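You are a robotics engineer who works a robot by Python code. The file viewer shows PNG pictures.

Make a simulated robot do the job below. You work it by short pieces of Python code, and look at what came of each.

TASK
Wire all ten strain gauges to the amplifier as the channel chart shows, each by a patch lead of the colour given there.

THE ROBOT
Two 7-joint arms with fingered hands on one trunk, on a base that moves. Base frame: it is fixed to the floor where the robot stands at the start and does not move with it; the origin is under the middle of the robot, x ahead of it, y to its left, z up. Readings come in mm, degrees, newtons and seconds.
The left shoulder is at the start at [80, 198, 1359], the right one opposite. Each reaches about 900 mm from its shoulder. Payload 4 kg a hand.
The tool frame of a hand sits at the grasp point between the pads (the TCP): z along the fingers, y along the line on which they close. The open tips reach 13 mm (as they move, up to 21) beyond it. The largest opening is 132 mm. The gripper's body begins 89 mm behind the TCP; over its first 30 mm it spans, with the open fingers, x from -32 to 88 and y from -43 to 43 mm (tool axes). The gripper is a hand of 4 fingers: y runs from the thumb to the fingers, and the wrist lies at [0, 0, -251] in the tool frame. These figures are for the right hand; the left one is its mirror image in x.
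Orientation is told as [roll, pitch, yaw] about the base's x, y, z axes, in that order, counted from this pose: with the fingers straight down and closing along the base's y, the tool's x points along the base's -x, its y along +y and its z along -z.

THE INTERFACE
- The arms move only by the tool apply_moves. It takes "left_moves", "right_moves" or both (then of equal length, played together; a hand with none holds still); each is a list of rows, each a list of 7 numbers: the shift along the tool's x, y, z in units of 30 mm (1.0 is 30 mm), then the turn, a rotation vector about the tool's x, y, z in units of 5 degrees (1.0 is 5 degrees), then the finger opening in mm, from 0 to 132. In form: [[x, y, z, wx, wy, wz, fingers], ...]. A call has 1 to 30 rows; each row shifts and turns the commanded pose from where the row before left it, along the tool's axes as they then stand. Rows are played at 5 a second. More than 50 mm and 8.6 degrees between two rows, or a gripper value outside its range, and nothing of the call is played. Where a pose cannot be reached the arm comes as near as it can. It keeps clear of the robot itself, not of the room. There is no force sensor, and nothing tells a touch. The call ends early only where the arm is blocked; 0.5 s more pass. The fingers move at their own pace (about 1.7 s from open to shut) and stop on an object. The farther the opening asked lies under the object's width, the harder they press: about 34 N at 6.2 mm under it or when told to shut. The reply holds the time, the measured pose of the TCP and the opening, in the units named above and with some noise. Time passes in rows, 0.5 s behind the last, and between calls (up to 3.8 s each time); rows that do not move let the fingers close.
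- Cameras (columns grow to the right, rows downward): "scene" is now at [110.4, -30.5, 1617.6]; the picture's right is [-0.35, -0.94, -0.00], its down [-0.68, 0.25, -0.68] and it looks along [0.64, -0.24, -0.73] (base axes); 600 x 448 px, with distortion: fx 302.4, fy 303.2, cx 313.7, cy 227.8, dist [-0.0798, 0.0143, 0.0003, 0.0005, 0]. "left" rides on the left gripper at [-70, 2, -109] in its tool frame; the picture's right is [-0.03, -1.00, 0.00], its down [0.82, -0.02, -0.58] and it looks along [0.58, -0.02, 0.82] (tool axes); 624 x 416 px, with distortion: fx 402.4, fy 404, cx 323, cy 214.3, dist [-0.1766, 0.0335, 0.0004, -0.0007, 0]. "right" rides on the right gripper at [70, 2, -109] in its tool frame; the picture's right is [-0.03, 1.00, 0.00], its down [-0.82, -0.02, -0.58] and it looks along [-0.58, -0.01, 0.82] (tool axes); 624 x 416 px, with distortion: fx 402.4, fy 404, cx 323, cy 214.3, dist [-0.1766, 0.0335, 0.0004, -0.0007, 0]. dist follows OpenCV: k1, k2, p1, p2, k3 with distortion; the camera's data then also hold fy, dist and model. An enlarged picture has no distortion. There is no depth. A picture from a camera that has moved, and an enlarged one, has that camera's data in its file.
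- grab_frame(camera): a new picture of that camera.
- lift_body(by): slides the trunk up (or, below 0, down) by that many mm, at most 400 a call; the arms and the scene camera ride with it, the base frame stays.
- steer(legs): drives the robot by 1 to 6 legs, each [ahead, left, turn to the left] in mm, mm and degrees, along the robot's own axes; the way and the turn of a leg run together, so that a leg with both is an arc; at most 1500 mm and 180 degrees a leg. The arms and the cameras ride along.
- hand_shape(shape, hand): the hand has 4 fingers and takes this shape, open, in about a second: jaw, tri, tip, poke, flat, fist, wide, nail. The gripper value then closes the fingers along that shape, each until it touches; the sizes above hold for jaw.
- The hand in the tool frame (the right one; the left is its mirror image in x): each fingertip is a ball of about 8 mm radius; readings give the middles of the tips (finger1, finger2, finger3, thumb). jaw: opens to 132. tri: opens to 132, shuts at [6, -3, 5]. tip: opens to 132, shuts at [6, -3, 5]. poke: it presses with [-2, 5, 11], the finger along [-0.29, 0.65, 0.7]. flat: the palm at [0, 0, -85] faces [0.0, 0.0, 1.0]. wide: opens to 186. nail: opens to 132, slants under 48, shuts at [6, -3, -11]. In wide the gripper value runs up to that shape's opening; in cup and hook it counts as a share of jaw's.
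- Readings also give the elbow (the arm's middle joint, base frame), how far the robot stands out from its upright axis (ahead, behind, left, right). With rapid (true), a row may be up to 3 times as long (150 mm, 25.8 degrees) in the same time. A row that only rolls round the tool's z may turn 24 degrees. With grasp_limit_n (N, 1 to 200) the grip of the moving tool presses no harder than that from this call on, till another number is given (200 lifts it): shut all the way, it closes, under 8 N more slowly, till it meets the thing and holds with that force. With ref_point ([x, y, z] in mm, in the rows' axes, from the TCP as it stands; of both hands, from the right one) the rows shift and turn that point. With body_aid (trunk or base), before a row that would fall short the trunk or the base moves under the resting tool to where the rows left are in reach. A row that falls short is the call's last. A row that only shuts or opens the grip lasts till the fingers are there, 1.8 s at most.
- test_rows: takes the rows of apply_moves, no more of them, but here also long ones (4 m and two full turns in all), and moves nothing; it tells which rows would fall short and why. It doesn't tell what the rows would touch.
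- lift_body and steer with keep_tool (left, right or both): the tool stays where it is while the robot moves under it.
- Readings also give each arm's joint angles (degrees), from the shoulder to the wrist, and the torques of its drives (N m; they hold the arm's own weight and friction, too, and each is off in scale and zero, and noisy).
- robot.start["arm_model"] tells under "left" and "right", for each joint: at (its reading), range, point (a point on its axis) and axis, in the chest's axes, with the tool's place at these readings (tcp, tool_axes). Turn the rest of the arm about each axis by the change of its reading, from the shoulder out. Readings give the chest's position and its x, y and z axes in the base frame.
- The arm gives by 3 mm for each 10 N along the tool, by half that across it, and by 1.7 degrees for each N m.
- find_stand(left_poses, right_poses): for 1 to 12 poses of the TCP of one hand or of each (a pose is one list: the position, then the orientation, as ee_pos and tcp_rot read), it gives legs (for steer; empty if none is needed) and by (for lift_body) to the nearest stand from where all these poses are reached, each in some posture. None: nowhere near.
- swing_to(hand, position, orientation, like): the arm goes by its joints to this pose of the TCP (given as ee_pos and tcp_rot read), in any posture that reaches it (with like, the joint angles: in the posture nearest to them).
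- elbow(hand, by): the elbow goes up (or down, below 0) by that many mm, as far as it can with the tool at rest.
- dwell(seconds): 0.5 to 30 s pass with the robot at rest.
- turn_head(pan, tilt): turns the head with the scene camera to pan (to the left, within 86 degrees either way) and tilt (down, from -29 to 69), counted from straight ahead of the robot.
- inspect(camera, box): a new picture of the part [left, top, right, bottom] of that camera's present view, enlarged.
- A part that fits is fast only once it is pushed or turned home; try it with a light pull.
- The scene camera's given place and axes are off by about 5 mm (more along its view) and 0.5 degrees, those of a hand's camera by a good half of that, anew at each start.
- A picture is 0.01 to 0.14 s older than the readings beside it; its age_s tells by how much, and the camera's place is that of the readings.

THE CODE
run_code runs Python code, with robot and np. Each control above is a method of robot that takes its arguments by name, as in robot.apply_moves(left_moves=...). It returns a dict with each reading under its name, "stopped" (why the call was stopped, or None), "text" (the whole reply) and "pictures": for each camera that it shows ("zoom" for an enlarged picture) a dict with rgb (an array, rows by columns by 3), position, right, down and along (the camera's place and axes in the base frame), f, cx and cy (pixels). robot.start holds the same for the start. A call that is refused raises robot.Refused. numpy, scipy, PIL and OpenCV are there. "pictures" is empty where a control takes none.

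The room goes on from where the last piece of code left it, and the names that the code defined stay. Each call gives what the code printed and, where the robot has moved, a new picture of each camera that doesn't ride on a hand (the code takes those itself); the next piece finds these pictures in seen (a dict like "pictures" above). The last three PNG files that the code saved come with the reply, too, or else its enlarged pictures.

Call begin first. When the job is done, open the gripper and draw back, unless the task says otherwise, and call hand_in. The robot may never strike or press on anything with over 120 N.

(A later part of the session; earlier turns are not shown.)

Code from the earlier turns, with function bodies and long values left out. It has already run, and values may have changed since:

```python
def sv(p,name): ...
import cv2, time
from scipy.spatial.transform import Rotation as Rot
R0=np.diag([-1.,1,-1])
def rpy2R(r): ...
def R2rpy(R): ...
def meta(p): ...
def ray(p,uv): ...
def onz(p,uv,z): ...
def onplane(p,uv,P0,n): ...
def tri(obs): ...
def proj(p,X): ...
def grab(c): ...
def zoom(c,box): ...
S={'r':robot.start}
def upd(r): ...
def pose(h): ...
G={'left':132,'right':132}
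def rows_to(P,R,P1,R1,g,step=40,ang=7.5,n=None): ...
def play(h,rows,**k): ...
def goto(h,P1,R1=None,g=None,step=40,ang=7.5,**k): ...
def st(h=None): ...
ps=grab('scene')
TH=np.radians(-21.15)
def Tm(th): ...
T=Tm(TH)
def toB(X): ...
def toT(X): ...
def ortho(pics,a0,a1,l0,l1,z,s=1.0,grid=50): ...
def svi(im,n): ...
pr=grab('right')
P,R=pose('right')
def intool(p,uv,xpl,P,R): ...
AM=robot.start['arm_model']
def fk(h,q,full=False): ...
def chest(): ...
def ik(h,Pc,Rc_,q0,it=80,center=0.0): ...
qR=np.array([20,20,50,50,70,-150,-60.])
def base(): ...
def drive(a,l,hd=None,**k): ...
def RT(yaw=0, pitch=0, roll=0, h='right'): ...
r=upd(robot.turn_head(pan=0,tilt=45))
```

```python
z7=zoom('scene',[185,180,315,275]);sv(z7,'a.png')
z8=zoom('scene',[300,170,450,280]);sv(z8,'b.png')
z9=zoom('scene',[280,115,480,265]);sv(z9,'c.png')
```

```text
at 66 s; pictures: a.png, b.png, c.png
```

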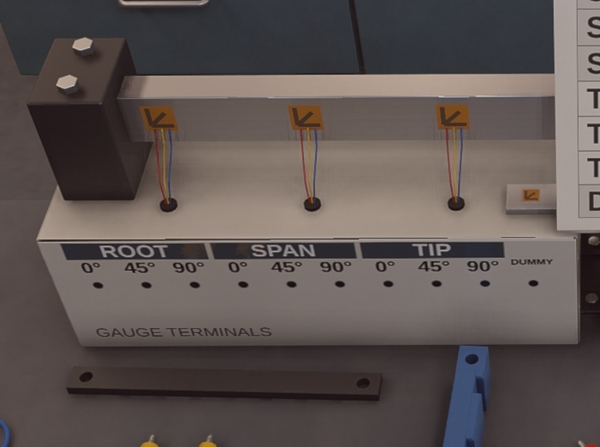

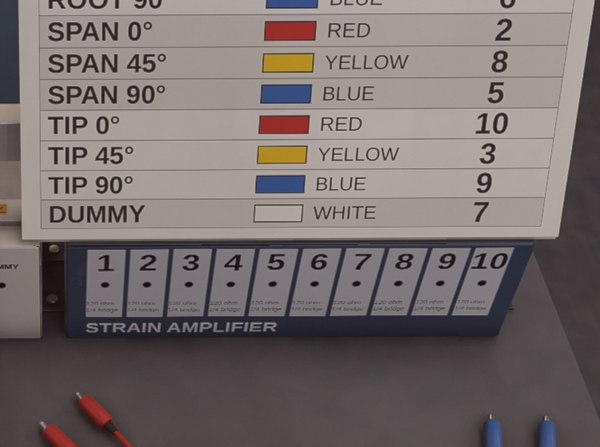

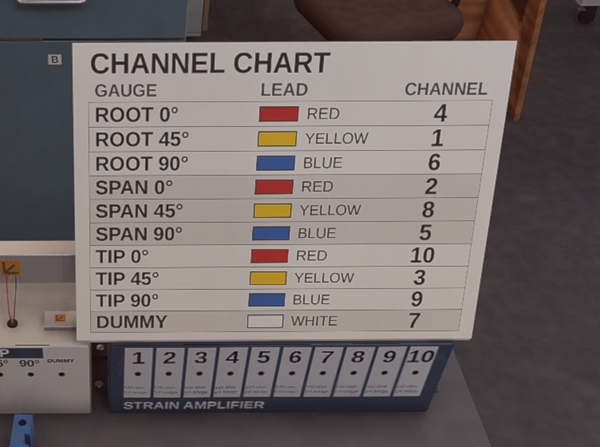

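```python
def flip(p):
    q=dict(p);h,w=p['rgb'].shape[:2]
    q['rgb']=np.ascontiguousarray(p['rgb'][::-1,::-1]);q['right']=-np.array(p['right']);q['down']=-np.array(p['down'])
    q['cx']=w-1-p['cx'];q['cy']=h-1-p['cy']
    if 'dist' in p:
        d=np.array(p['dist'],float);d[2:4]*=-1;q['dist']=d
    return q
def hg(h):
    p=flip(grab(h));p['tcp']=pose(h);return p
def hz(h,box):
    l,t,r_,b=box
    p=flip(zoom(h,[624-r_,416-b,624-l,416-t]));p['tcp']=pose(h);return p
def up(p,n,s=2,gain=1.3):
    svi(cv2.resize(np.clip(p['rgb']*gain,0,255).astype(np.uint8),None,fx=s,fy=s,interpolation=cv2.INTER_CUBIC),n)
def gT(h,X,yaw=0,pitch=0,roll=0,g=None,**k):
    return goto(h,toB(X),RT(yaw,pitch,roll,h),g,**k)
def tT(h,X,yaw=0,pitch=0,roll=0):
    P,R=pose(h);return robot.test_rows(**{h+'_moves':rows_to(P,R,toB(X),RT(yaw,pitch,roll,h),G[h])})['text']
print(tT('right',[700,-450,1030],0,20))
gT('right',[700,-450,1030],0,20,g=110)
gT('right',[840,-380,1020],0,30)
st('right')
h1=hg('right');up(h1,'a.png')
gT('right',[840,-130,1020],0,30)
h2=hg('right');up(h2,'b.png')
st('right')
```

```text
every row is in reach
right fingertips at the last pose, as now bent (base frame): [[482.0, -653.0, 1019.0], [513.0, -665.0, 1031.0], [503.0, -692.0, 1031.0], [470.0, -680.0, 1018.0]]
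right [646.9, -658.2, 1020.3] [-0.1, -29.8, -21.3] g 108.7 q [16.3, -7.7, 60.2, 62.6, 40.9, -104.5, -72.1] elb [295.5, -431.3, 1142.6]
t 71.0 base [188.7, -137.1, -21.5] chest [194.2, -138.7, 1382.1]
right [735.2, -423.6, 1017.1] [0.1, -29.9, -21.0] g 108.7 q [-17.8, -8.8, 62.2, 60.8, 23.8, -103.1, -41.9] elb [323.4, -363.0, 1146.3]
t 73.0 base [188.7, -137.0, -21.5] chest [193.6, -137.8, 1382.8]
at 73 s; pictures: scene, a.png, b.png
```

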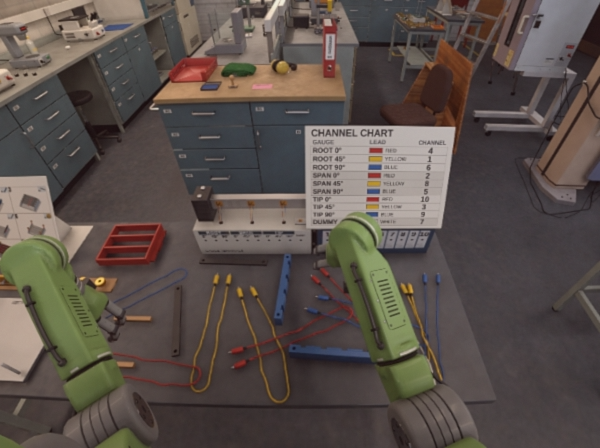

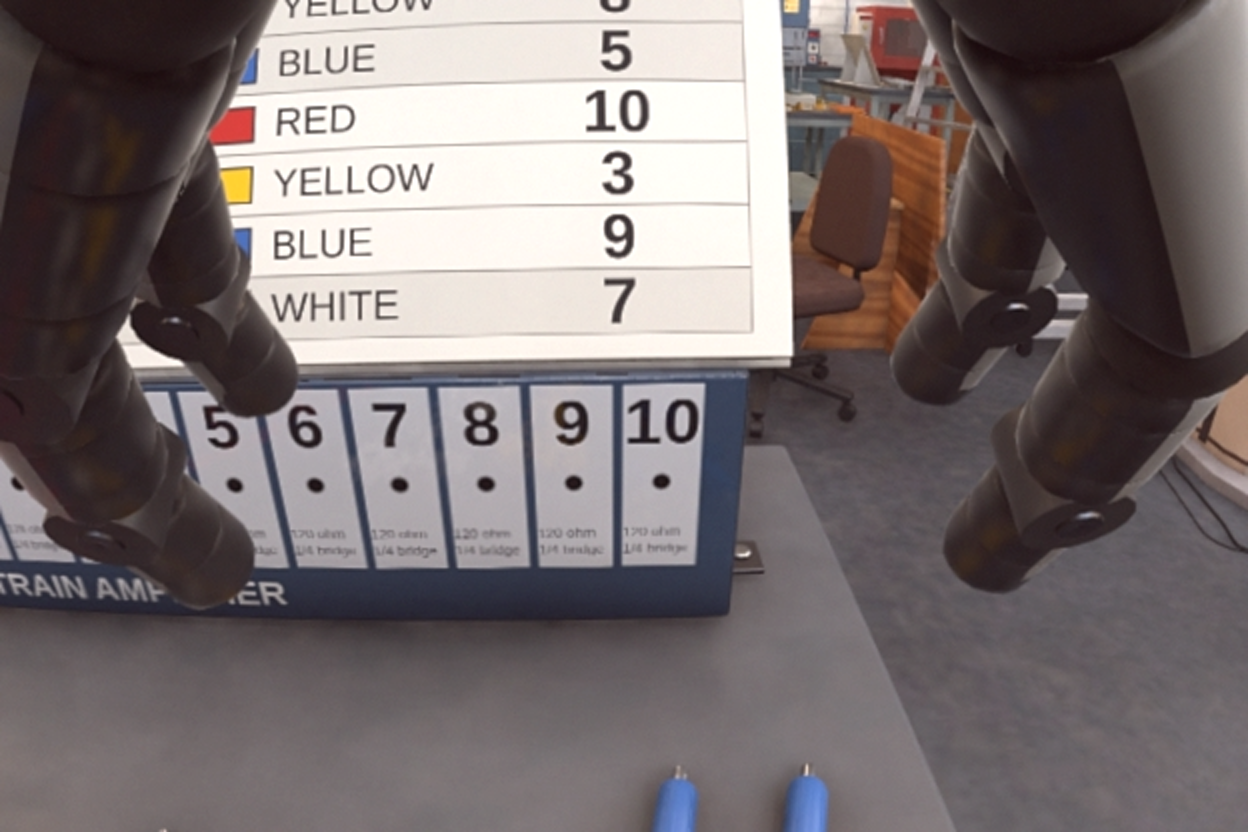

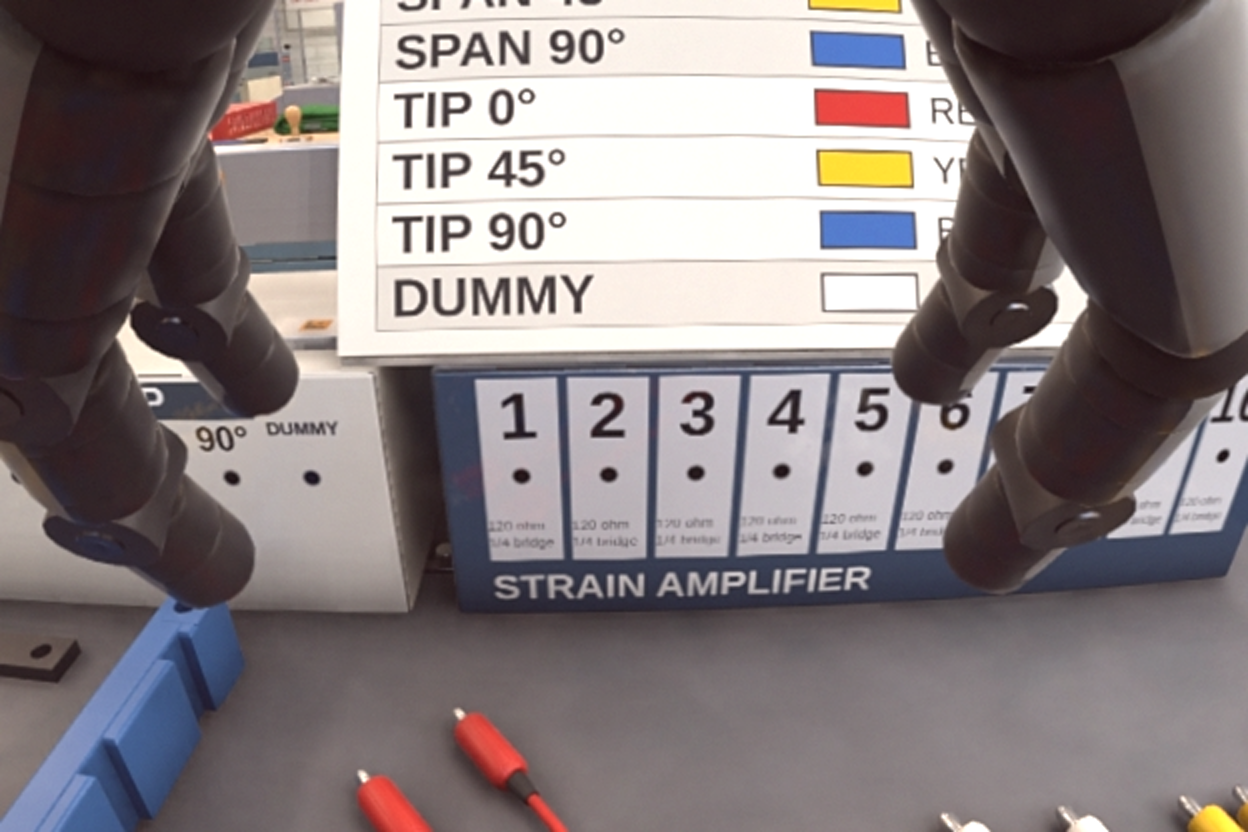

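```python
def u2(x,y,s=2): return ((x+.5)/s-.5,(y+.5)/s-.5)
def triT(o):
    X,e=tri(o);return toT(X),e
print('s5',triT([(h1,u2(235,485)),(h2,u2(865,468))]))
print('s6',triT([(h1,u2(315,485)),(h2,u2(945,466))]))
print('s10',triT([(h1,u2(661,481)),(h2,u2(1222,456))]))
print('amp br',triT([(h1,u2(729,614)),(h2,u2(1226,574))]))
print('red sw br',triT([(h1,u2(253,143)),(h2,u2(910,128))]))
print('yellow sw br',triT([(h1,u2(251,202)),(h2,u2(914,188))]))
print('chart bl',triT([(z9,(79,339)),(h2,u2(338,356))]))
print('chart br',triT([(z9,(472,338)),(h1,u2(793,357))]))
print('amp tl',triT([(z8,(66,244)),(h2,u2(434,369))]))
gT('right',[840,30,1020],0,30)
h3=hg('right');up(h3,'a.png')
gT('right',[820,170,1020],15,30)
h4=hg('right');up(h4,'b.png')
st('right')
```

```text
s5 (array([ 995.96, -236.91,  921.14]), [0.66, 0.66])
s6 (array([ 995.48, -270.7 ,  921.09]), [0.72, 0.72])
s10 (array([ 995.43, -407.01,  920.05]), [0.87, 0.87])
amp br (array([ 997.42, -438.61,  851.19]), [0.57, 0.57])
red sw br (array([1033.77, -253.37, 1048.07]), [0.72, 0.72])
yellow sw br (array([1023.61, -253.32, 1026.98]), [1.08, 1.08])
chart bl (array([1009.93,  -36.94,  970.85]), [6.31, 6.31])
chart br (array([1016.77, -465.88,  965.92]), [6.07, 6.07])
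amp tl (array([1015.13,  -70.96,  960.61]), [4.14, 4.14])
right [825.1, -139.7, 1019.8] [0.0, -29.9, -6.4] g 108.7 q [-45.5, 27.9, 41.6, 32.8, 11.8, -91.1, -32.2] elb [419.5, -249.6, 1207.9]
t 75.8 base [188.7, -137.1, -21.5] chest [194.7, -139.1, 1383.6]
at 76 s; pictures: scene, a.png, b.png
```

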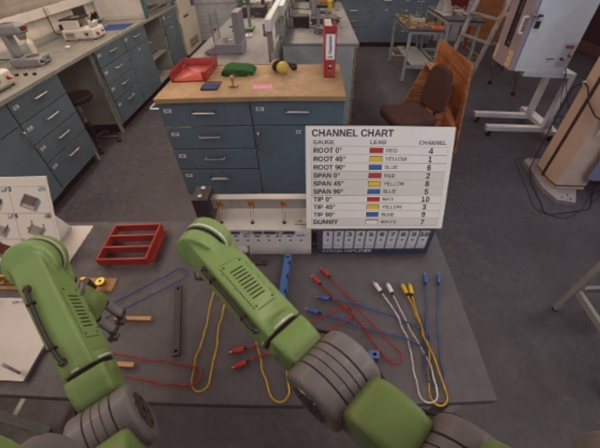

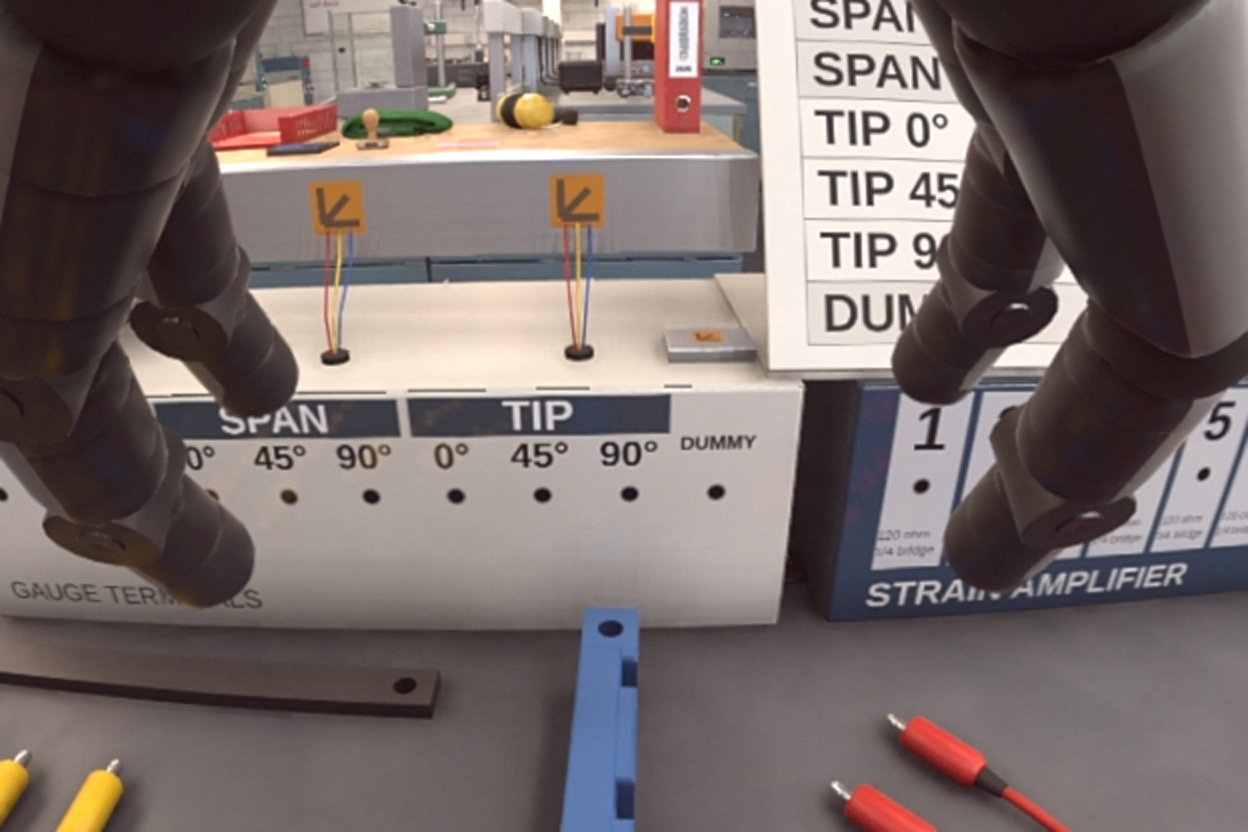

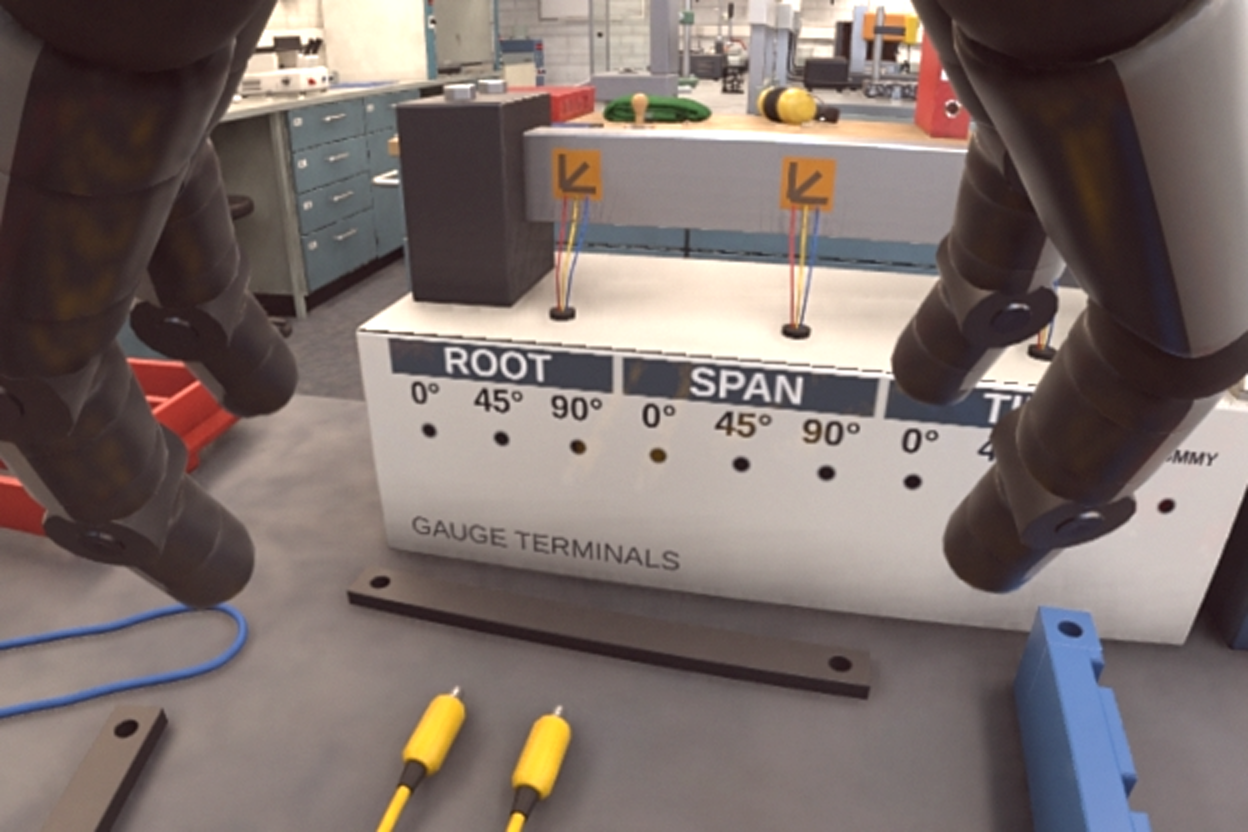

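```python
a=hz('right',[310,195,414,265]);sv(a,'a.png')
b=hz('right',[185,335,305,415]);sv(b,'b.png')
print(meta(b))
print('G5',triT([(h3,u2(289,496)),(h4,u2(741,464))]))
print('G7',triT([(h3,u2(456,496)),(h4,u2(912,481))]))
print('G10',triT([(h2,u2(312,478)),(h3,u2(716,492)),(h4,u2(1166,506))]))
print('bar hole',triT([(h3,u2(610,628)),(h4,u2(1070,629))]))
print('chart bl',triT([(h3,u2(768,370)),(h2,u2(338,356))]))
print('ypin',triT([(h3,u2(116,762)),(h4,u2(560,708))]),triT([(h3,u2(26,753)),(h4,u2(459,689))]))
print('rpin',triT([(h3,u2(890,718)),(h2,u2(457,711))]),triT([(h3,u2(835,784)),(h2,u2(361,773))]))
```

```text
{'position': array([ 713. , -124.4, 1078. ]), 'right': array([-0.14, -0.99, -0.01]), 'down': array([-0.41,  0.07, -0.91]), 'along': array([ 0.9 , -0.12, -0.42]), 'f': 1796.3, 'cx': 580.2, 'cy': -605.7, 'age_s': 0.047, 'rgb': (414, 624, 3), 'tcp': (array([ 825.1, -139.7, 1019.8]), array([[-0.86,  0.11,  0.5 ],
       [ 0.1 ,  0.99, -0.06],
       [-0.5 ,  0.  , -0.87]]))}
G5 (array([998.89, 152.8 , 919.57]), [0.86, 0.86])
G7 (array([998.68,  84.62, 919.14]), [0.63, 0.63])
G10 (array([995.71, -16.99, 920.44]), [0.92, 0.47, 1.3])
bar hole (array([954.  ,  25.59, 888.84]), [0.9, 0.9])
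chart bl (array([998.7 , -34.66, 971.03]), [0.53, 0.53])
ypin (array([913.97, 207.19, 857.28]), [0.68, 0.68]) (array([914.55, 247.14, 856.82]), [0.64, 0.64])
rpin (array([934.04, -77.21, 858.14]), [0.31, 0.31]) (array([904.7 , -48.26, 859.21]), [0.1, 0.1])
at 76 s; pictures: a.png, b.png
```

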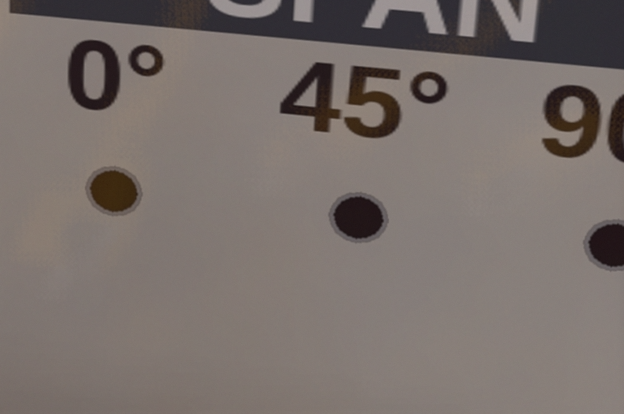

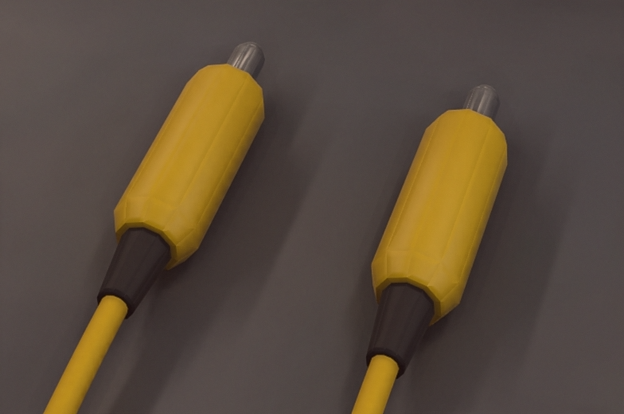

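```python
print(tT('right',[860,200,960],15,-15))
gT('right',[820,170,1000],15,0)
gT('right',[870,200,950],15,-15)
st('right')
h5=hg('right');up(h5,'a.png')
c=proj(h5,toB([890,227,857]))[0]
b2=hz('right',[c[0]-105,c[1]-70,c[0]+105,c[1]+70])
svi(ortho([h5,b2],840,930,180,270,857.5,8,10),'b.png')
```

```text
right hand would fall short: row 3, 4, 5, 6 (row 3: the arm is stretched; short by 12.0 mm and 7.0 degrees; no clear posture reaches the last pose from here; it does with the base 141.0 mm ahead and 141.0 to the left and the trunk moved by -150.0; with body_aid the robot looks for a place from which the rows are in reach)
right fingertips at the last pose, as now bent (base frame): [[863.0, -58.0, 960.0], [897.0, -61.0, 950.0], [884.0, -187.0, 950.0], [849.0, -183.0, 960.0]]
right [827.9, -136.2, 1004.3] [0.0, -8.0, -6.2] g 108.7 q [-41.5, 73.5, -1.8, 15.6, 25.3, -95.7, -34.4] elb [505.7, -235.4, 1306.5]
t 78.0 base [188.6, -137.1, -21.5] chest [195.4, -137.9, 1373.5]
at 78 s; pictures: scene, a.png, b.png
```

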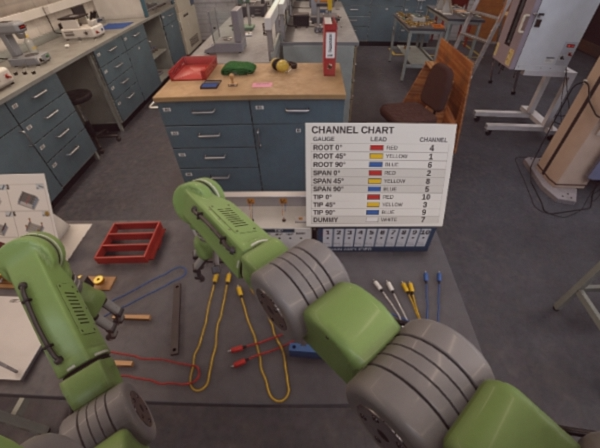

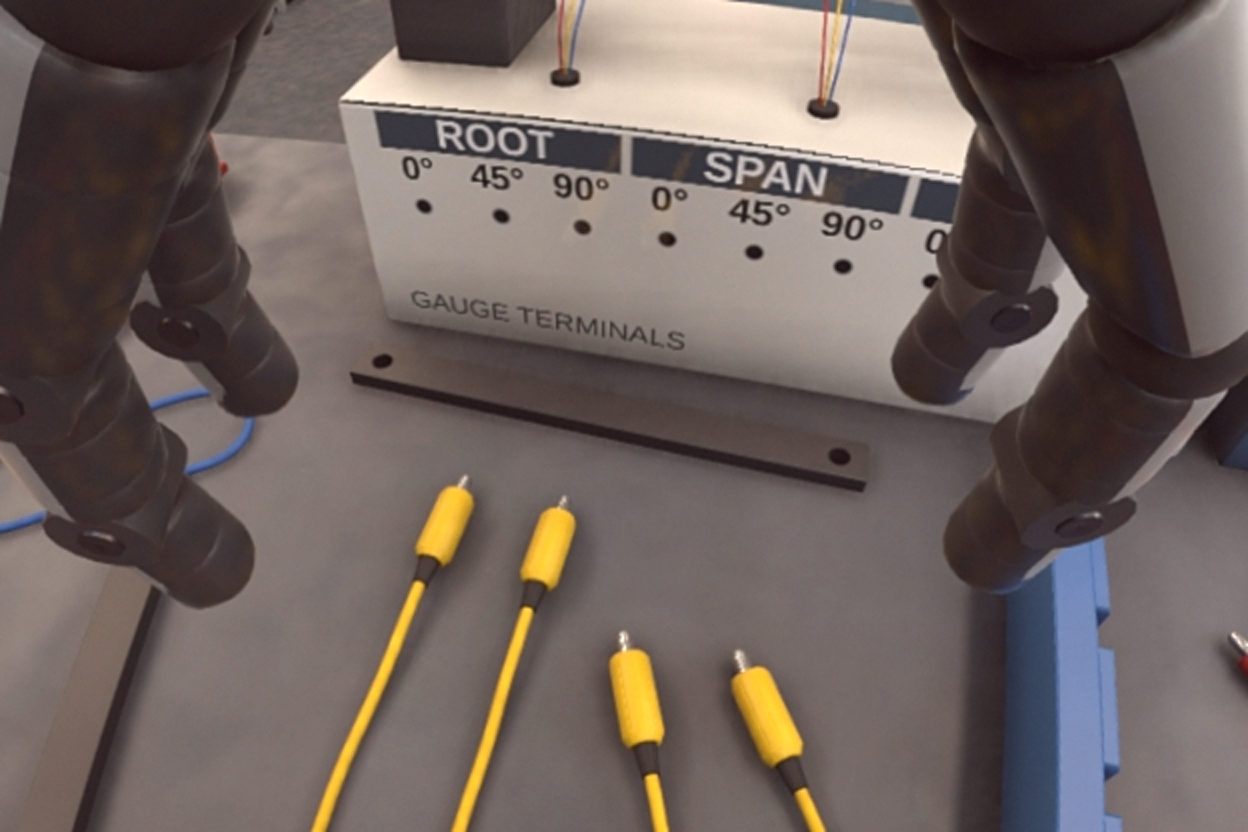

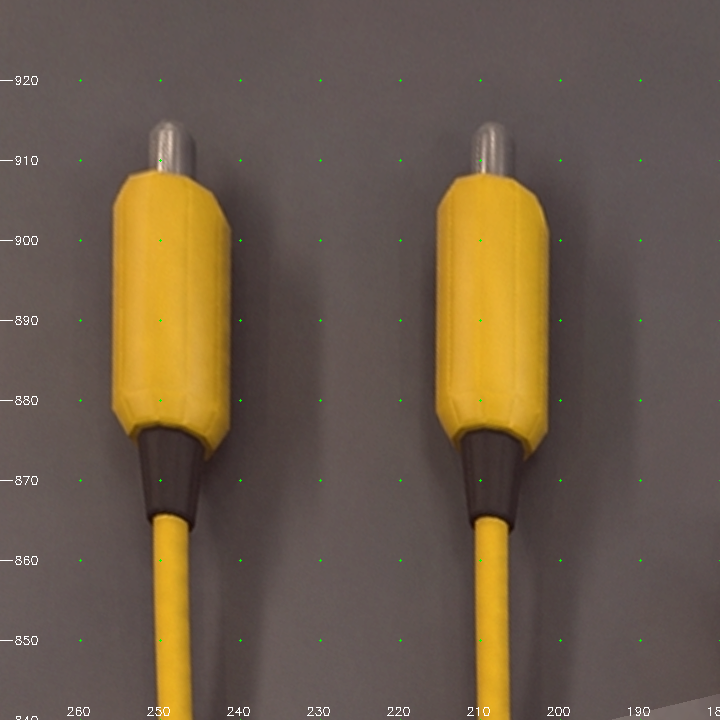

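```python
gT('right',[780,60,1010],0,10)
for i in range(4):
    r=upd(robot.dwell(seconds=0.5));p=grab('right');p2=grab('right');P,R=pose('right')
    print(P,r['right_tcp_rot'],p['position'],p2['position'],np.array(p['along'])*1000,np.array(p2['along'])*1000,R.T@(p['position']-P))
```

```text
[ 748.1 -226.3 1012.3] [0.1, -9.9, -20.9] [ 666.2 -193.  1107. ] [ 666.2 -193.  1107. ] [ 660.3 -263.6 -703.2] [ 660.3 -263.6 -703.2] [  70.79    2.08 -108.48]
[ 746.9 -225.9 1013.4] [0.1, -9.9, -20.9] [ 666.4 -192.9 1106.9] [ 666.4 -192.9 1106.9] [ 660.2 -263.6 -703.3] [ 660.2 -263.6 -703.3] [  69.61    2.3  -107.06]
[ 746.7 -226.  1013.5] [0.1, -9.9, -20.9] [ 666.2 -193.  1106.9] [ 666.2 -193.  1106.9] [ 660.3 -263.6 -703.2] [ 660.3 -263.6 -703.2] [  69.62    2.3  -106.96]
[ 746.7 -226.  1013.6] [0.1, -9.9, -20.9] [ 666.2 -193.  1107. ] [ 666.2 -193.  1107. ] [ 660.3 -263.6 -703.2] [ 660.3 -263.6 -703.2] [  69.62    2.3  -106.96]
at 82 s; pictures: scene
```

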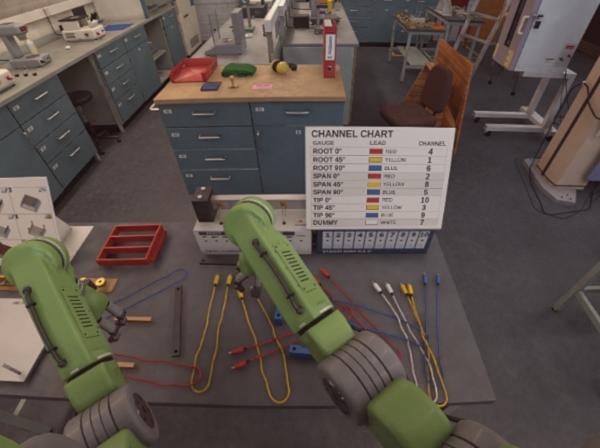

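```python
print('foot right',toT(onz(ps,(409,380),0)),'foot left',toT(onz(ps,(89,368),0)), 'rear leg seen',toT(onz(ps,(412,312),0)),toT(onz(ps,(420,350),0)))
up(ps,'a.png',2,1.5)
gT('right',[640,-450,1030],0,0)
r=upd(robot.turn_head(pan=0,tilt=69));p=grab('scene');up(p,'b.png',2,1.6)
```

```text
foot right [ 588.75 -473.14    0.  ] foot left [ 600.72 1238.77    0.  ] rear leg seen [ 976.13 -563.87    0.  ] [ 746.   -563.37    0.  ]
at 87 s; pictures: scene, a.png, b.png
```

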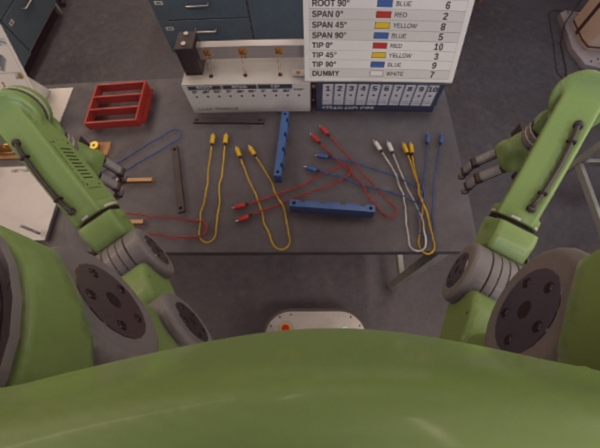

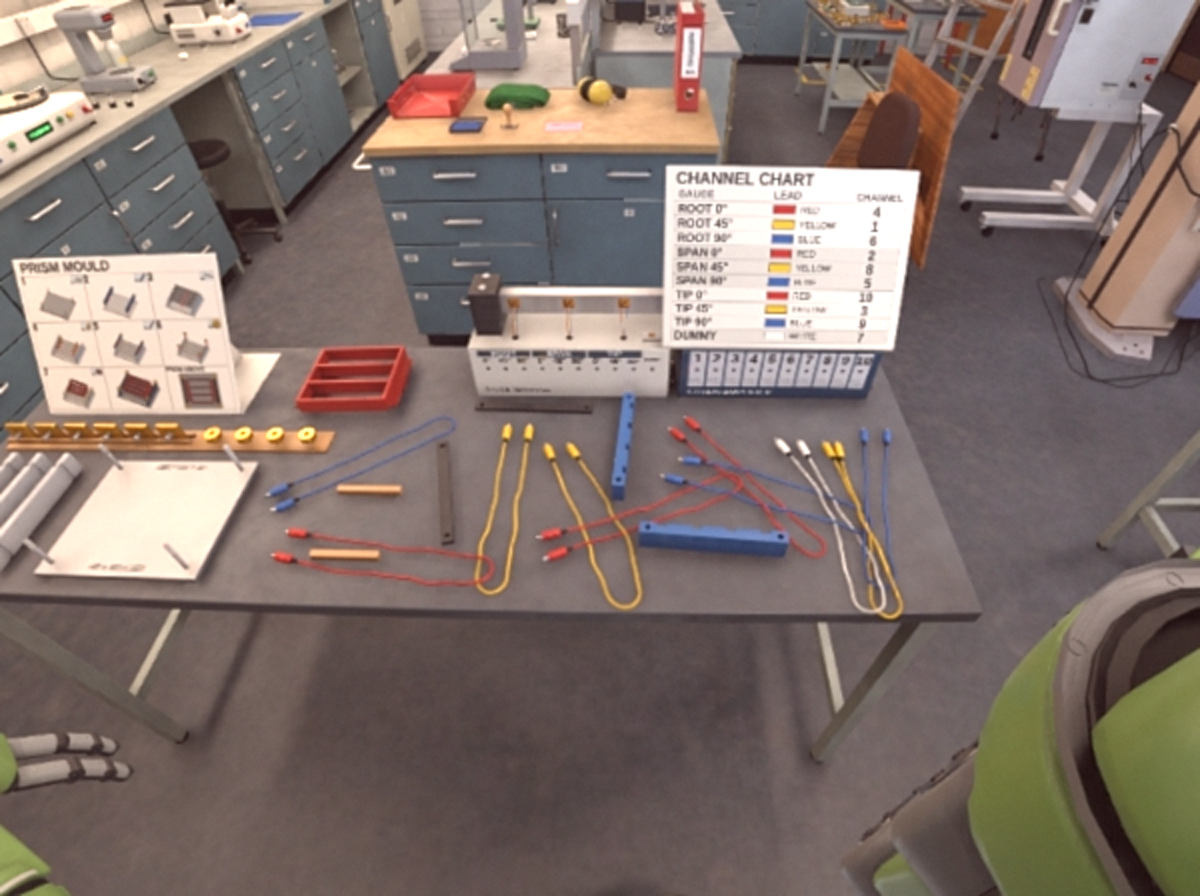

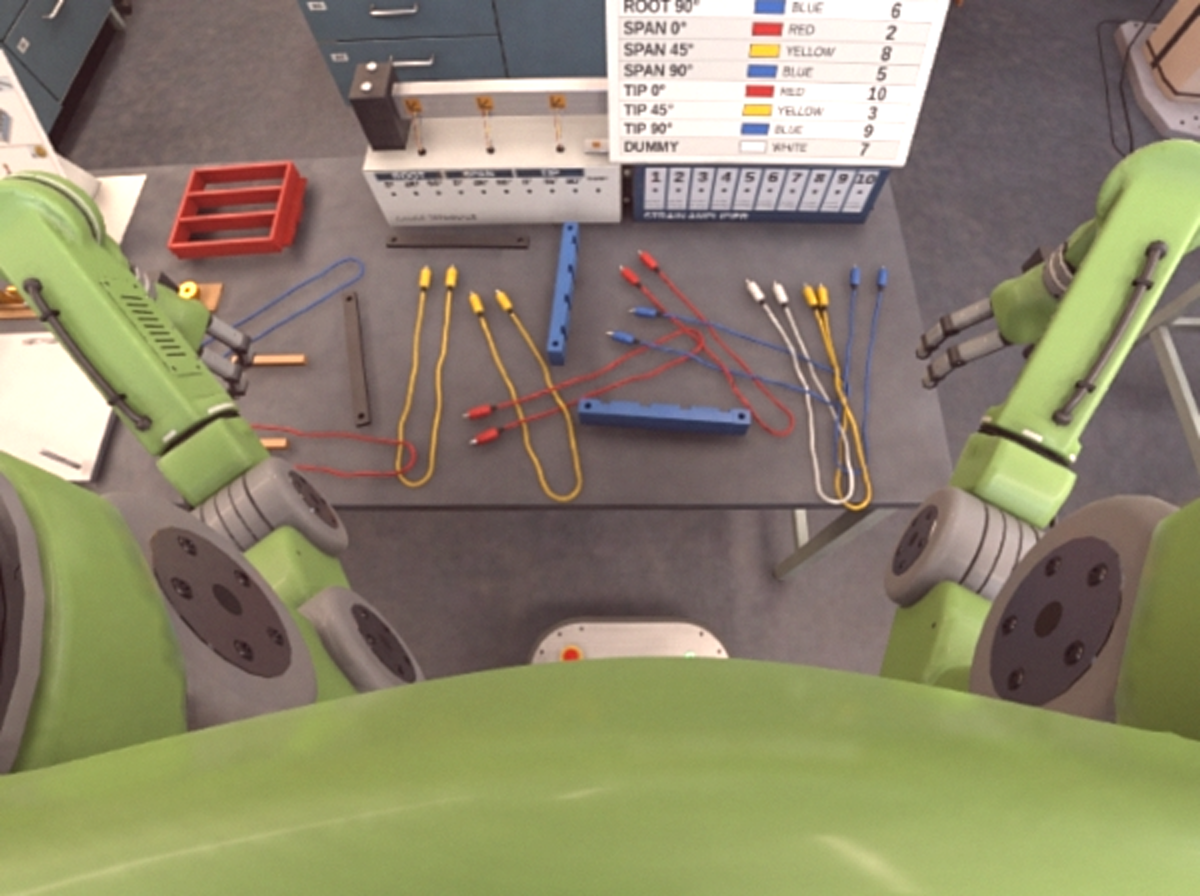

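```python
_drive=drive
def drive(a,l,hd=None,**k):
    assert a<=430 and (a<=260 or l>=-140)
    return _drive(a,l,hd,**k)
class Short(Exception):pass
def chk(h,rows):
    t=robot.test_rows(**{h+'_moves':rows[:30]})['text']
    if 'every row is in reach' not in t: raise Short(t)
def goto(h,P1,R1=None,g=None,step=40,ang=7.5,settle=0,test=True,**k):
    P,R=pose(h)
    if R1 is None:R1=R
    gg=G[h] if g is None else g
    rows=rows_to(P,R,np.array(P1,float),R1,gg,step,ang)
    if test:chk(h,rows)
    G[h]=gg
    return play(h,rows+[[0,0,0,0,0,0,gg]]*settle,**k)
r=upd(robot.turn_head(pan=0,tilt=58))
drive(370,-60)
SOCK={}
for i in range(10):
    SOCK['G%d'%(i+1)]=np.array([997,289-34*i,920.]);SOCK['A%d'%(i+1)]=np.array([997,-101-34*i,920.])
CAL={'left':[],'right':[]}
views=[(880,-200,990,0,10,0),(880,-330,990,0,10,0),(910,-270,950,0,0,0),(880,-260,950,25,15,0),(880,-200,950,-25,15,0),(850,-250,930,0,40,0),(900,-250,1020,0,0,0),(890,-150,960,0,15,20),(890,-300,960,0,15,-20),(850,-80,1010,10,25,0)]
for a,l,z,y,p_,ro in views:
    try:
        gT('right',[a,l,z],y,p_,ro,g=110,settle=3);CAL['right'].append(hg('right'))
    except Short as e: print('skip',a,l,z,str(e)[:150])
gT('right',[800,-400,1020],0,0)
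st()
svi(np.vstack([np.hstack([cv2.resize(p['rgb'],None,fx=.6,fy=.6) for p in (CAL['right']+CAL['right'])[i:i+4]]) for i in (0,4,8)]),'a.png')
```

```text
base T [368.84 -65.11] 0.25
left [887.9, 106.2, 999.6] [0.2, -0.1, 158.7] g 14.4 q [39.8, -1.2, 55.9, 63.5, 104.9, 165.0, -25.3] elb [615.6, 15.2, 1136.6]
right [600.0, -661.5, 1020.2] [0.0, -0.1, -21.4] g 108.7 q [22.4, -28.1, 88.1, 55.5, 66.2, -154.9, -46.1] elb [389.7, -462.3, 1174.7]
t 110.6 base [320.3, -193.7, -20.9] chest [326.3, -189.9, 1374.7]
at 111 s; pictures: scene, a.png
```

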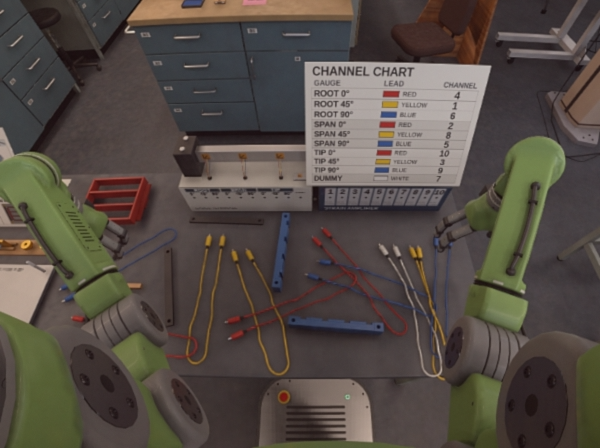

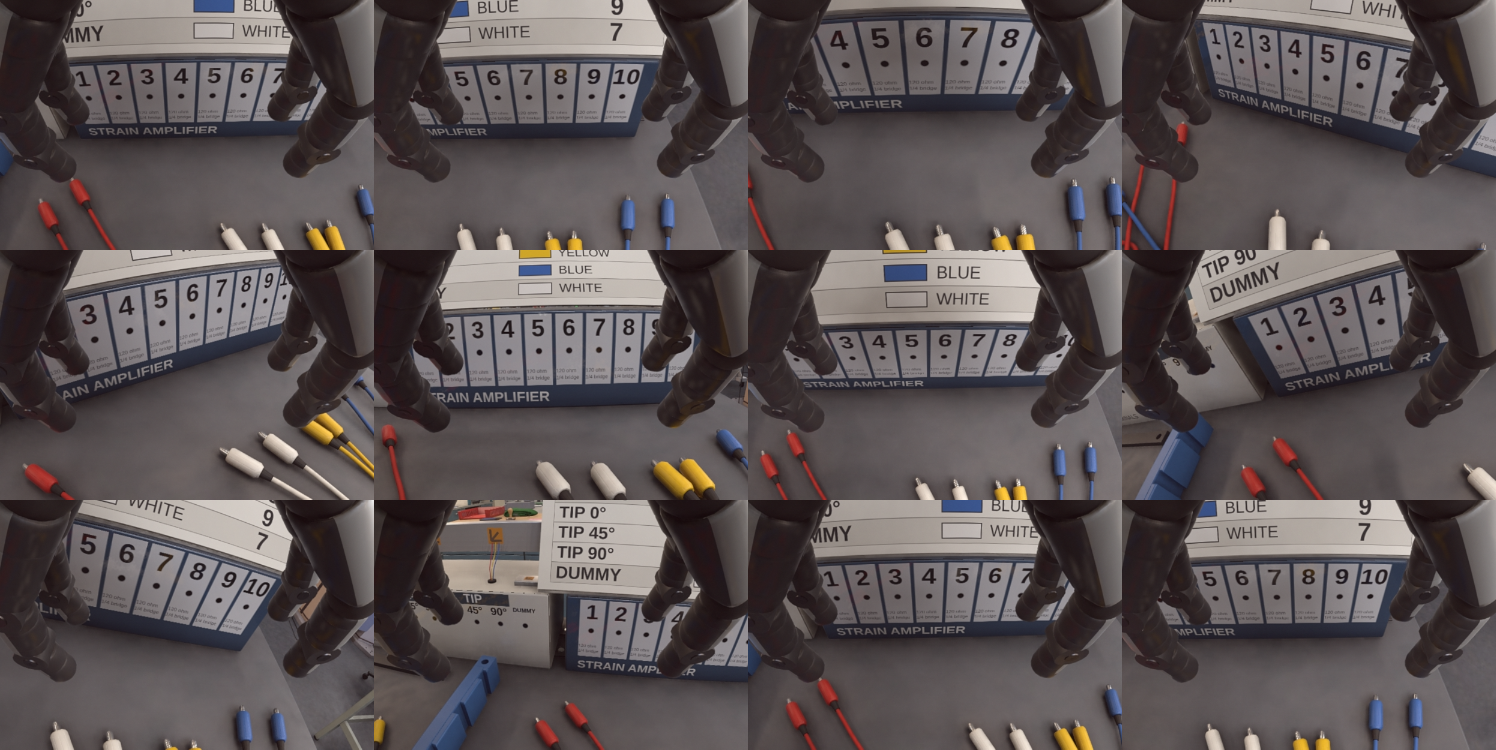

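```python
views=[(860,300,1010,0,10,0),(880,220,990,0,10,0),(880,90,990,0,10,0),(910,150,950,0,0,0),(880,170,950,-25,15,0),(880,130,955,25,15,0),(850,160,935,0,40,0),(900,140,1020,0,0,0),(890,140,965,0,15,20),(890,200,960,0,15,-20),(850,-30,1010,-10,25,0),(880,-60,990,0,10,0)]
for a,l,z,y,p_,ro in views:
    try:
        gT('left',[a,l,z],y,p_,ro,g=110,settle=3);CAL['left'].append(hg('left'))
    except Short as e: print('skip',a,l,z,str(e)[:150])
gT('left',[800,200,1020],0,0)
def sockdet(p,XB,tol=9):
    uv=proj(p,XB)[0];H,W=p['rgb'].shape[:2]
    d=(XB-p['position'])@p['along']
    if d<50:return None
    rad=3.4*p['f']/d;w=int(rad*2+tol)
    x0,y0=int(round(uv[0])),int(round(uv[1]))
    if x0-w<0 or y0-w<0 or x0+w>=W or y0+w>=H:return None
    g=p['rgb'][y0-w:y0+w+1,x0-w:x0+w+1].astype(float).mean(2)
    bg=np.percentile(g,70);lo=g.min()
    if bg-lo<30 or bg<70:return None
    m=(g<(bg+lo)/2).astype(np.uint8);n,lab,stt,cen=cv2.connectedComponentsWithStats(m)
    best=None
    for i in range(1,n):
        x,y,ww,hh,ar=stt[i]
        if x==0 or y==0 or x+ww>=2*w+1 or y+hh>=2*w+1:continue
        if not(0.35<ar/(np.pi*rad*rad)<1.5):continue
        if ar/(ww*hh)<0.6:continue
        dd=np.linalg.norm(cen[i]-w)
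        if dd<tol and(best is None or dd<best[0]):best=(dd,i)
    if best is None:return None
    mm=cv2.dilate((lab==best[1]).astype(np.uint8),np.ones((5,5)))
    ring=cv2.dilate(mm,np.ones((3,3)))-mm
    b=np.median(g[ring>0])
    if g[ring>0].min()<0.7*b:return None
    wt=np.clip(b-g,0,None)*mm;yy,xx=np.mgrid[:2*w+1,:2*w+1]
    return np.array([(wt*xx).sum()/wt.sum()+x0-w,(wt*yy).sum()/wt.sum()+y0-w])
OBS=[]
for h in CAL:
    for i,p in enumerate(CAL[h]):
        for k,X in SOCK.items():
            uv=sockdet(p,toB(X))
            if uv is not None:OBS.append((h,i,k,uv))
print(len(OBS),sum(o[0]=='left' for o in OBS))
from scipy.optimize import least_squares
def camR(p):
    M=np.stack([p['right'],p['down'],p['along']],1);U,_,Vt=np.linalg.svd(M);return U@Vt
def corr(p,d):
    q=dict(p);M=camR(p);q['position']=np.array(p['position'])+M@d[:3];M2=M@Rot.from_rotvec(np.radians(d[3:6])).as_matrix()
    q['right'],q['down'],q['along']=M2.T;return q
def smodel(x):
    out={}
    for c,o in (('G',0),('A',5)):
        a,l,z,sl,pt=x[o:o+5]
        for i in range(10): out[c+str(i+1)]=np.array([a+sl*(i-4.5)*pt/1000,l-(i-4.5)*pt,z])
    return out
def res(x):
    sm=smodel(x);D={'left':x[10:16],'right':x[16:22]};cc={(h,i):corr(p,D[h]) for h in CAL for i,p in enumerate(CAL[h])}
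    return np.concatenate([proj(cc[h,i],toB(sm[k]))[0]-uv for h,i,k,uv in OBS]+[x[10:22]*np.tile([.05,.05,.05,.3,.3,.3],2)])
x0=np.r_[997,136,920,0,34,997,-254,920,0,34,np.zeros(12)]
sol=least_squares(res,x0,loss='soft_l1',f_scale=.5);x=sol.x
print(np.sqrt(np.mean(res(x0)**2)),np.sqrt(np.mean(sol.fun**2)),np.abs(sol.fun).max());print(x[:5],x[5:10],x[10:16],x[16:])
```

```text
126 66
1.5853691552463285 0.8628340359638714 2.6601907065959267
[997.04 135.33 919.33   0.03  33.97] [ 996.67 -254.58  919.53   -0.51   34.04] [ 4.13  1.16 -3.15  0.1  -0.51 -0.48] [ 2.4   0.17  1.63  0.15 -0.35 -0.3 ]
at 134 s; pictures: scene
```

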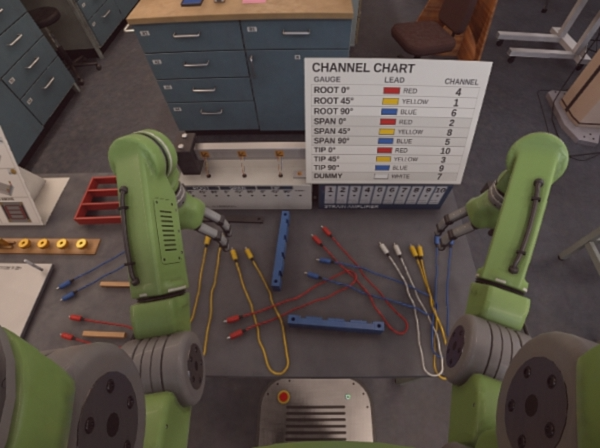

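```python
rr=sol.fun[:-12].reshape(-1,2)
for h in CAL:
    for i,p in enumerate(CAL[h]):
        idx=[j for j,o in enumerate(OBS) if o[0]==h and o[1]==i]
        P,R=p['tcp']
        print(h,i,len(idx),rr[idx].mean(0),rr[idx].std(0),'cam in tool',R.T@(p['position']-P),np.degrees(Rot.from_matrix(R.T@camR(p)).as_rotvec()),p['age_s'])
```

```text
left 0 3 [0.42 0.04] [0.27 0.03] cam in tool [ -68.05    1.89 -107.09] [27.91 27.24 85.52] 0.051
left 1 5 [-2.55  0.06] [0.11 0.04] cam in tool [ -68.67    4.09 -109.13] [27.99 27.22 85.52] 0.023
left 2 6 [ 0.16 -0.84] [0.28 0.02] cam in tool [ -69.77    1.39 -108.92] [27.91 27.2  85.52] 0.029
left 3 5 [0.81 0.68] [0.15 0.11] cam in tool [ -68.31    2.07 -109.36] [27.83 27.18 85.48] 0.052
left 4 7 [-0.66  0.35] [0.4  0.01] cam in tool [ -68.11    1.29 -108.44] [27.87 27.41 85.38] 0.041
left 5 6 [-0.79  0.55] [0.44 0.13] cam in tool [ -68.4     1.98 -109.5 ] [27.77 27.15 85.37] 0.05
left 6 6 [0.16 0.21] [0.29 0.24] cam in tool [ -68.14    1.37 -109.39] [27.79 27.33 85.49] 0.023
left 7 6 [ 1.27 -0.36] [0.07 0.11] cam in tool [ -68.71    0.75 -108.9 ] [27.92 27.12 85.49] 0.041
left 8 6 [-0.35 -0.22] [0.34 0.05] cam in tool [ -68.15    1.7  -108.18] [27.82 27.32 85.6 ] 0.037
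left 9 7 [ 0.75 -1.88] [0.58 0.61] cam in tool [ -68.91    1.19 -107.68] [27.92 27.2  85.51] 0.045
left 10 5 [0.02 0.25] [0.11 0.08] cam in tool [ -67.82    2.41 -109.74] [27.96 27.23 85.55] 0.053
left 11 4 [-0.46 -0.01] [0.1  0.11] cam in tool [ -69.2     1.57 -107.35] [27.94 27.2  85.47] 0.028
right 0 6 [ 0.62 -0.99] [0.15 0.05] cam in tool [  70.53    2.38 -108.49] [ 27.93 -27.06 -85.51] 0.031
right 1 6 [-0.11  0.09] [0.12 0.08] cam in tool [  70.03    0.58 -109.42] [ 27.8  -27.04 -85.42] 0.037
right 2 5 [-0.84  0.29] [0.47 0.21] cam in tool [  68.56    1.69 -109.91] [ 27.85 -27.14 -85.34] 0.042
right 3 6 [-0.21  0.05] [0.28 0.39] cam in tool [  71.71    0.52 -108.78] [ 27.85 -27.24 -85.41] 0.049
right 4 8 [ 0.49 -0.37] [0.08 0.18] cam in tool [  69.97    2.27 -108.17] [ 27.85 -27.19 -85.55] 0.041
right 5 6 [-0.71  0.56] [0.18 0.07] cam in tool [  70.67    0.65 -107.95] [ 27.86 -27.2  -85.49] 0.049
right 6 7 [-0.72 -2.08] [0.34 0.11] cam in tool [  70.16    0.67 -108.35] [ 27.75 -27.21 -85.36] 0.024
right 7 4 [1.79 0.25] [0.16 0.1 ] cam in tool [  70.87    2.85 -110.57] [ 27.85 -27.18 -85.47] 0.03
right 8 6 [1.56 0.19] [0.46 0.08] cam in tool [  71.3     2.43 -109.76] [ 27.93 -27.19 -85.61] 0.037
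right 9 6 [-0.42  0.65] [0.26 0.05] cam in tool [  71.04    1.61 -108.8 ] [ 27.92 -27.25 -85.48] 0.045
at 134 s; pictures: none, as the robot has not moved
```

```python
MNT={}
for h in CAL:
    t=np.mean([p['tcp'][1].T@(p['position']-p['tcp'][0]) for p in CAL[h]],0)
    Rm=Rot.from_matrix([p['tcp'][1].T@camR(p) for p in CAL[h]]).mean().as_matrix()
    MNT[h]=(t,Rm);print(h,t)
def viaTCP(p,h):
    q=dict(p);P,R=p['tcp'];q['position']=P+R@MNT[h][0];q['right'],q['down'],q['along']=(R@MNT[h][1]).T;return q
def mkres(mode,lens):
    def res(x):
        sm=smodel(x);D={'left':x[10:16],'right':x[16:22]};cc={}
        for h in CAL:
            for i,p in enumerate(CAL[h]):
                q=corr(viaTCP(p,h) if mode else p,D[h])
                if lens:
                    k=x[22+(h=='right')];q['f']=p['f']*(1+k/100);q['fy']=p['fy']*(1+k/100)
                cc[h,i]=q
        return np.concatenate([proj(cc[h,i],toB(sm[k]))[0]-uv for h,i,k,uv in OBS]+[x[10:22]*np.tile([.05,.05,.05,.3,.3,.3],2),x[22:]*.1])
    return res
for mode in (0,1):
    for lens in (0,1):
        s=least_squares(mkres(mode,lens),np.r_[x0,0,0]);xx=s.x
        print(mode,lens,np.sqrt(np.mean(s.fun**2)),xx[:5],xx[5:10],xx[10:16],xx[16:22],xx[22:])
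```

```text
left [ -68.52    1.81 -108.64]
right [  70.48    1.56 -109.02]
0 0 0.8303341300445766 [996.97 134.66 919.35   0.33  33.9 ] [ 996.3  -254.87  919.59   -1.21   34.02] [ 4.42  0.54 -2.99 -0.02 -0.45 -0.46] [ 3.08  0.75  1.53  0.27 -0.41 -0.31] [0. 0.]
0 1 0.8121959701790707 [996.79 134.73 919.36   0.52  33.87] [ 996.14 -254.89  919.76   -0.35   34.02] [ 5.06 -0.03  3.24 -0.16 -0.61 -0.48] [ 3.34  0.3   4.55  0.18 -0.47 -0.34] [-2.33 -1.23]
1 0 0.6595283562181476 [997.23 136.03 919.79  -0.49  34.04] [ 994.87 -252.8   921.5    -3.73   33.78] [ 2.37  1.69 -3.87  0.33 -0.31 -0.4 ] [-1.22 -4.11  0.65 -0.67  0.11 -0.26] [0. 0.]
1 1 0.6362258350909322 [997.34 136.03 919.87   0.01  34.04] [ 994.99 -252.62  921.5    -3.88   33.77] [ 2.74  1.26 -1.82  0.27 -0.4  -0.42] [-1.72 -3.33 -6.16 -0.47  0.18 -0.24] [-0.74  2.71]
at 134 s; pictures: none, as the robot has not moved
```

```python
DC={'left':np.array([3.5,1.1,-3.3,.15,-.4,-.44]),'right':np.array([1.5,0,1.2,.1,-.25,-.28])}
sm=smodel(np.r_[997,135.3,919.6,0,34,996.3,-254.2,920,0,34]);SOCK.update(sm)
def toolOf(p,h):
    R=camR(p)@MNT[h][1].T;return np.array(p['position'])-R@MNT[h][0],R
def cg(h,box=None):
    p=hg(h) if box is None else hz(h,box)
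    q=corr(p,DC[h]);q['tool']=toolOf(p,h);q['h']=h;q['raw']=p;return q
def circ(im,p,X,rad,col=(0,255,0)):
    c=proj(p,X)[0];v=X-p['position'];d=np.linalg.norm(v);v=v/d
    e1=np.cross(v,p['down']);e1/=np.linalg.norm(e1);e2=np.cross(v,e1)
    pts=proj(p,np.array([X+rad*(np.cos(t)*e1+np.sin(t)*e2) for t in np.linspace(0,6.283,40)]))
    cv2.polylines(im,[np.round(pts*16).astype(np.int32)],True,col,1,cv2.LINE_AA,4)
ims=[]
for h in ['left','right']:
    ft=[]
    r=play(h,[[0,0,0,0,0,0,16]]*12);G[h]=16
    for i in range(4): ft.append(upd(robot.dwell(seconds=.5))[h+'_fingertips'])
    ft=np.mean(ft,0);print(ft)
    p=cg(h,[170,130,440,310]);im=np.clip(p['rgb']*2.0,0,255).astype(np.uint8);P,R=p['tool']
    for f in ft:circ(im,p,P+R@f,8)
    ims.append(cv2.resize(im,None,fx=1.5,fy=1.5))
svi(ims[0],'a.png');svi(ims[1],'b.png')
```

```text
[[-17.8  16.5   4.9]
 [ 18.6  15.4   4.6]
 [ 18.1 -15.5   4.4]
 [-19.1 -15.8   4.5]]
[[ 17.5  16.4   4.8]
 [-18.7  17.2   5.4]
 [-17.7 -15.1   4.6]
 [ 18.6 -15.8   4.6]]
at 146 s; pictures: scene, a.png, b.png
```

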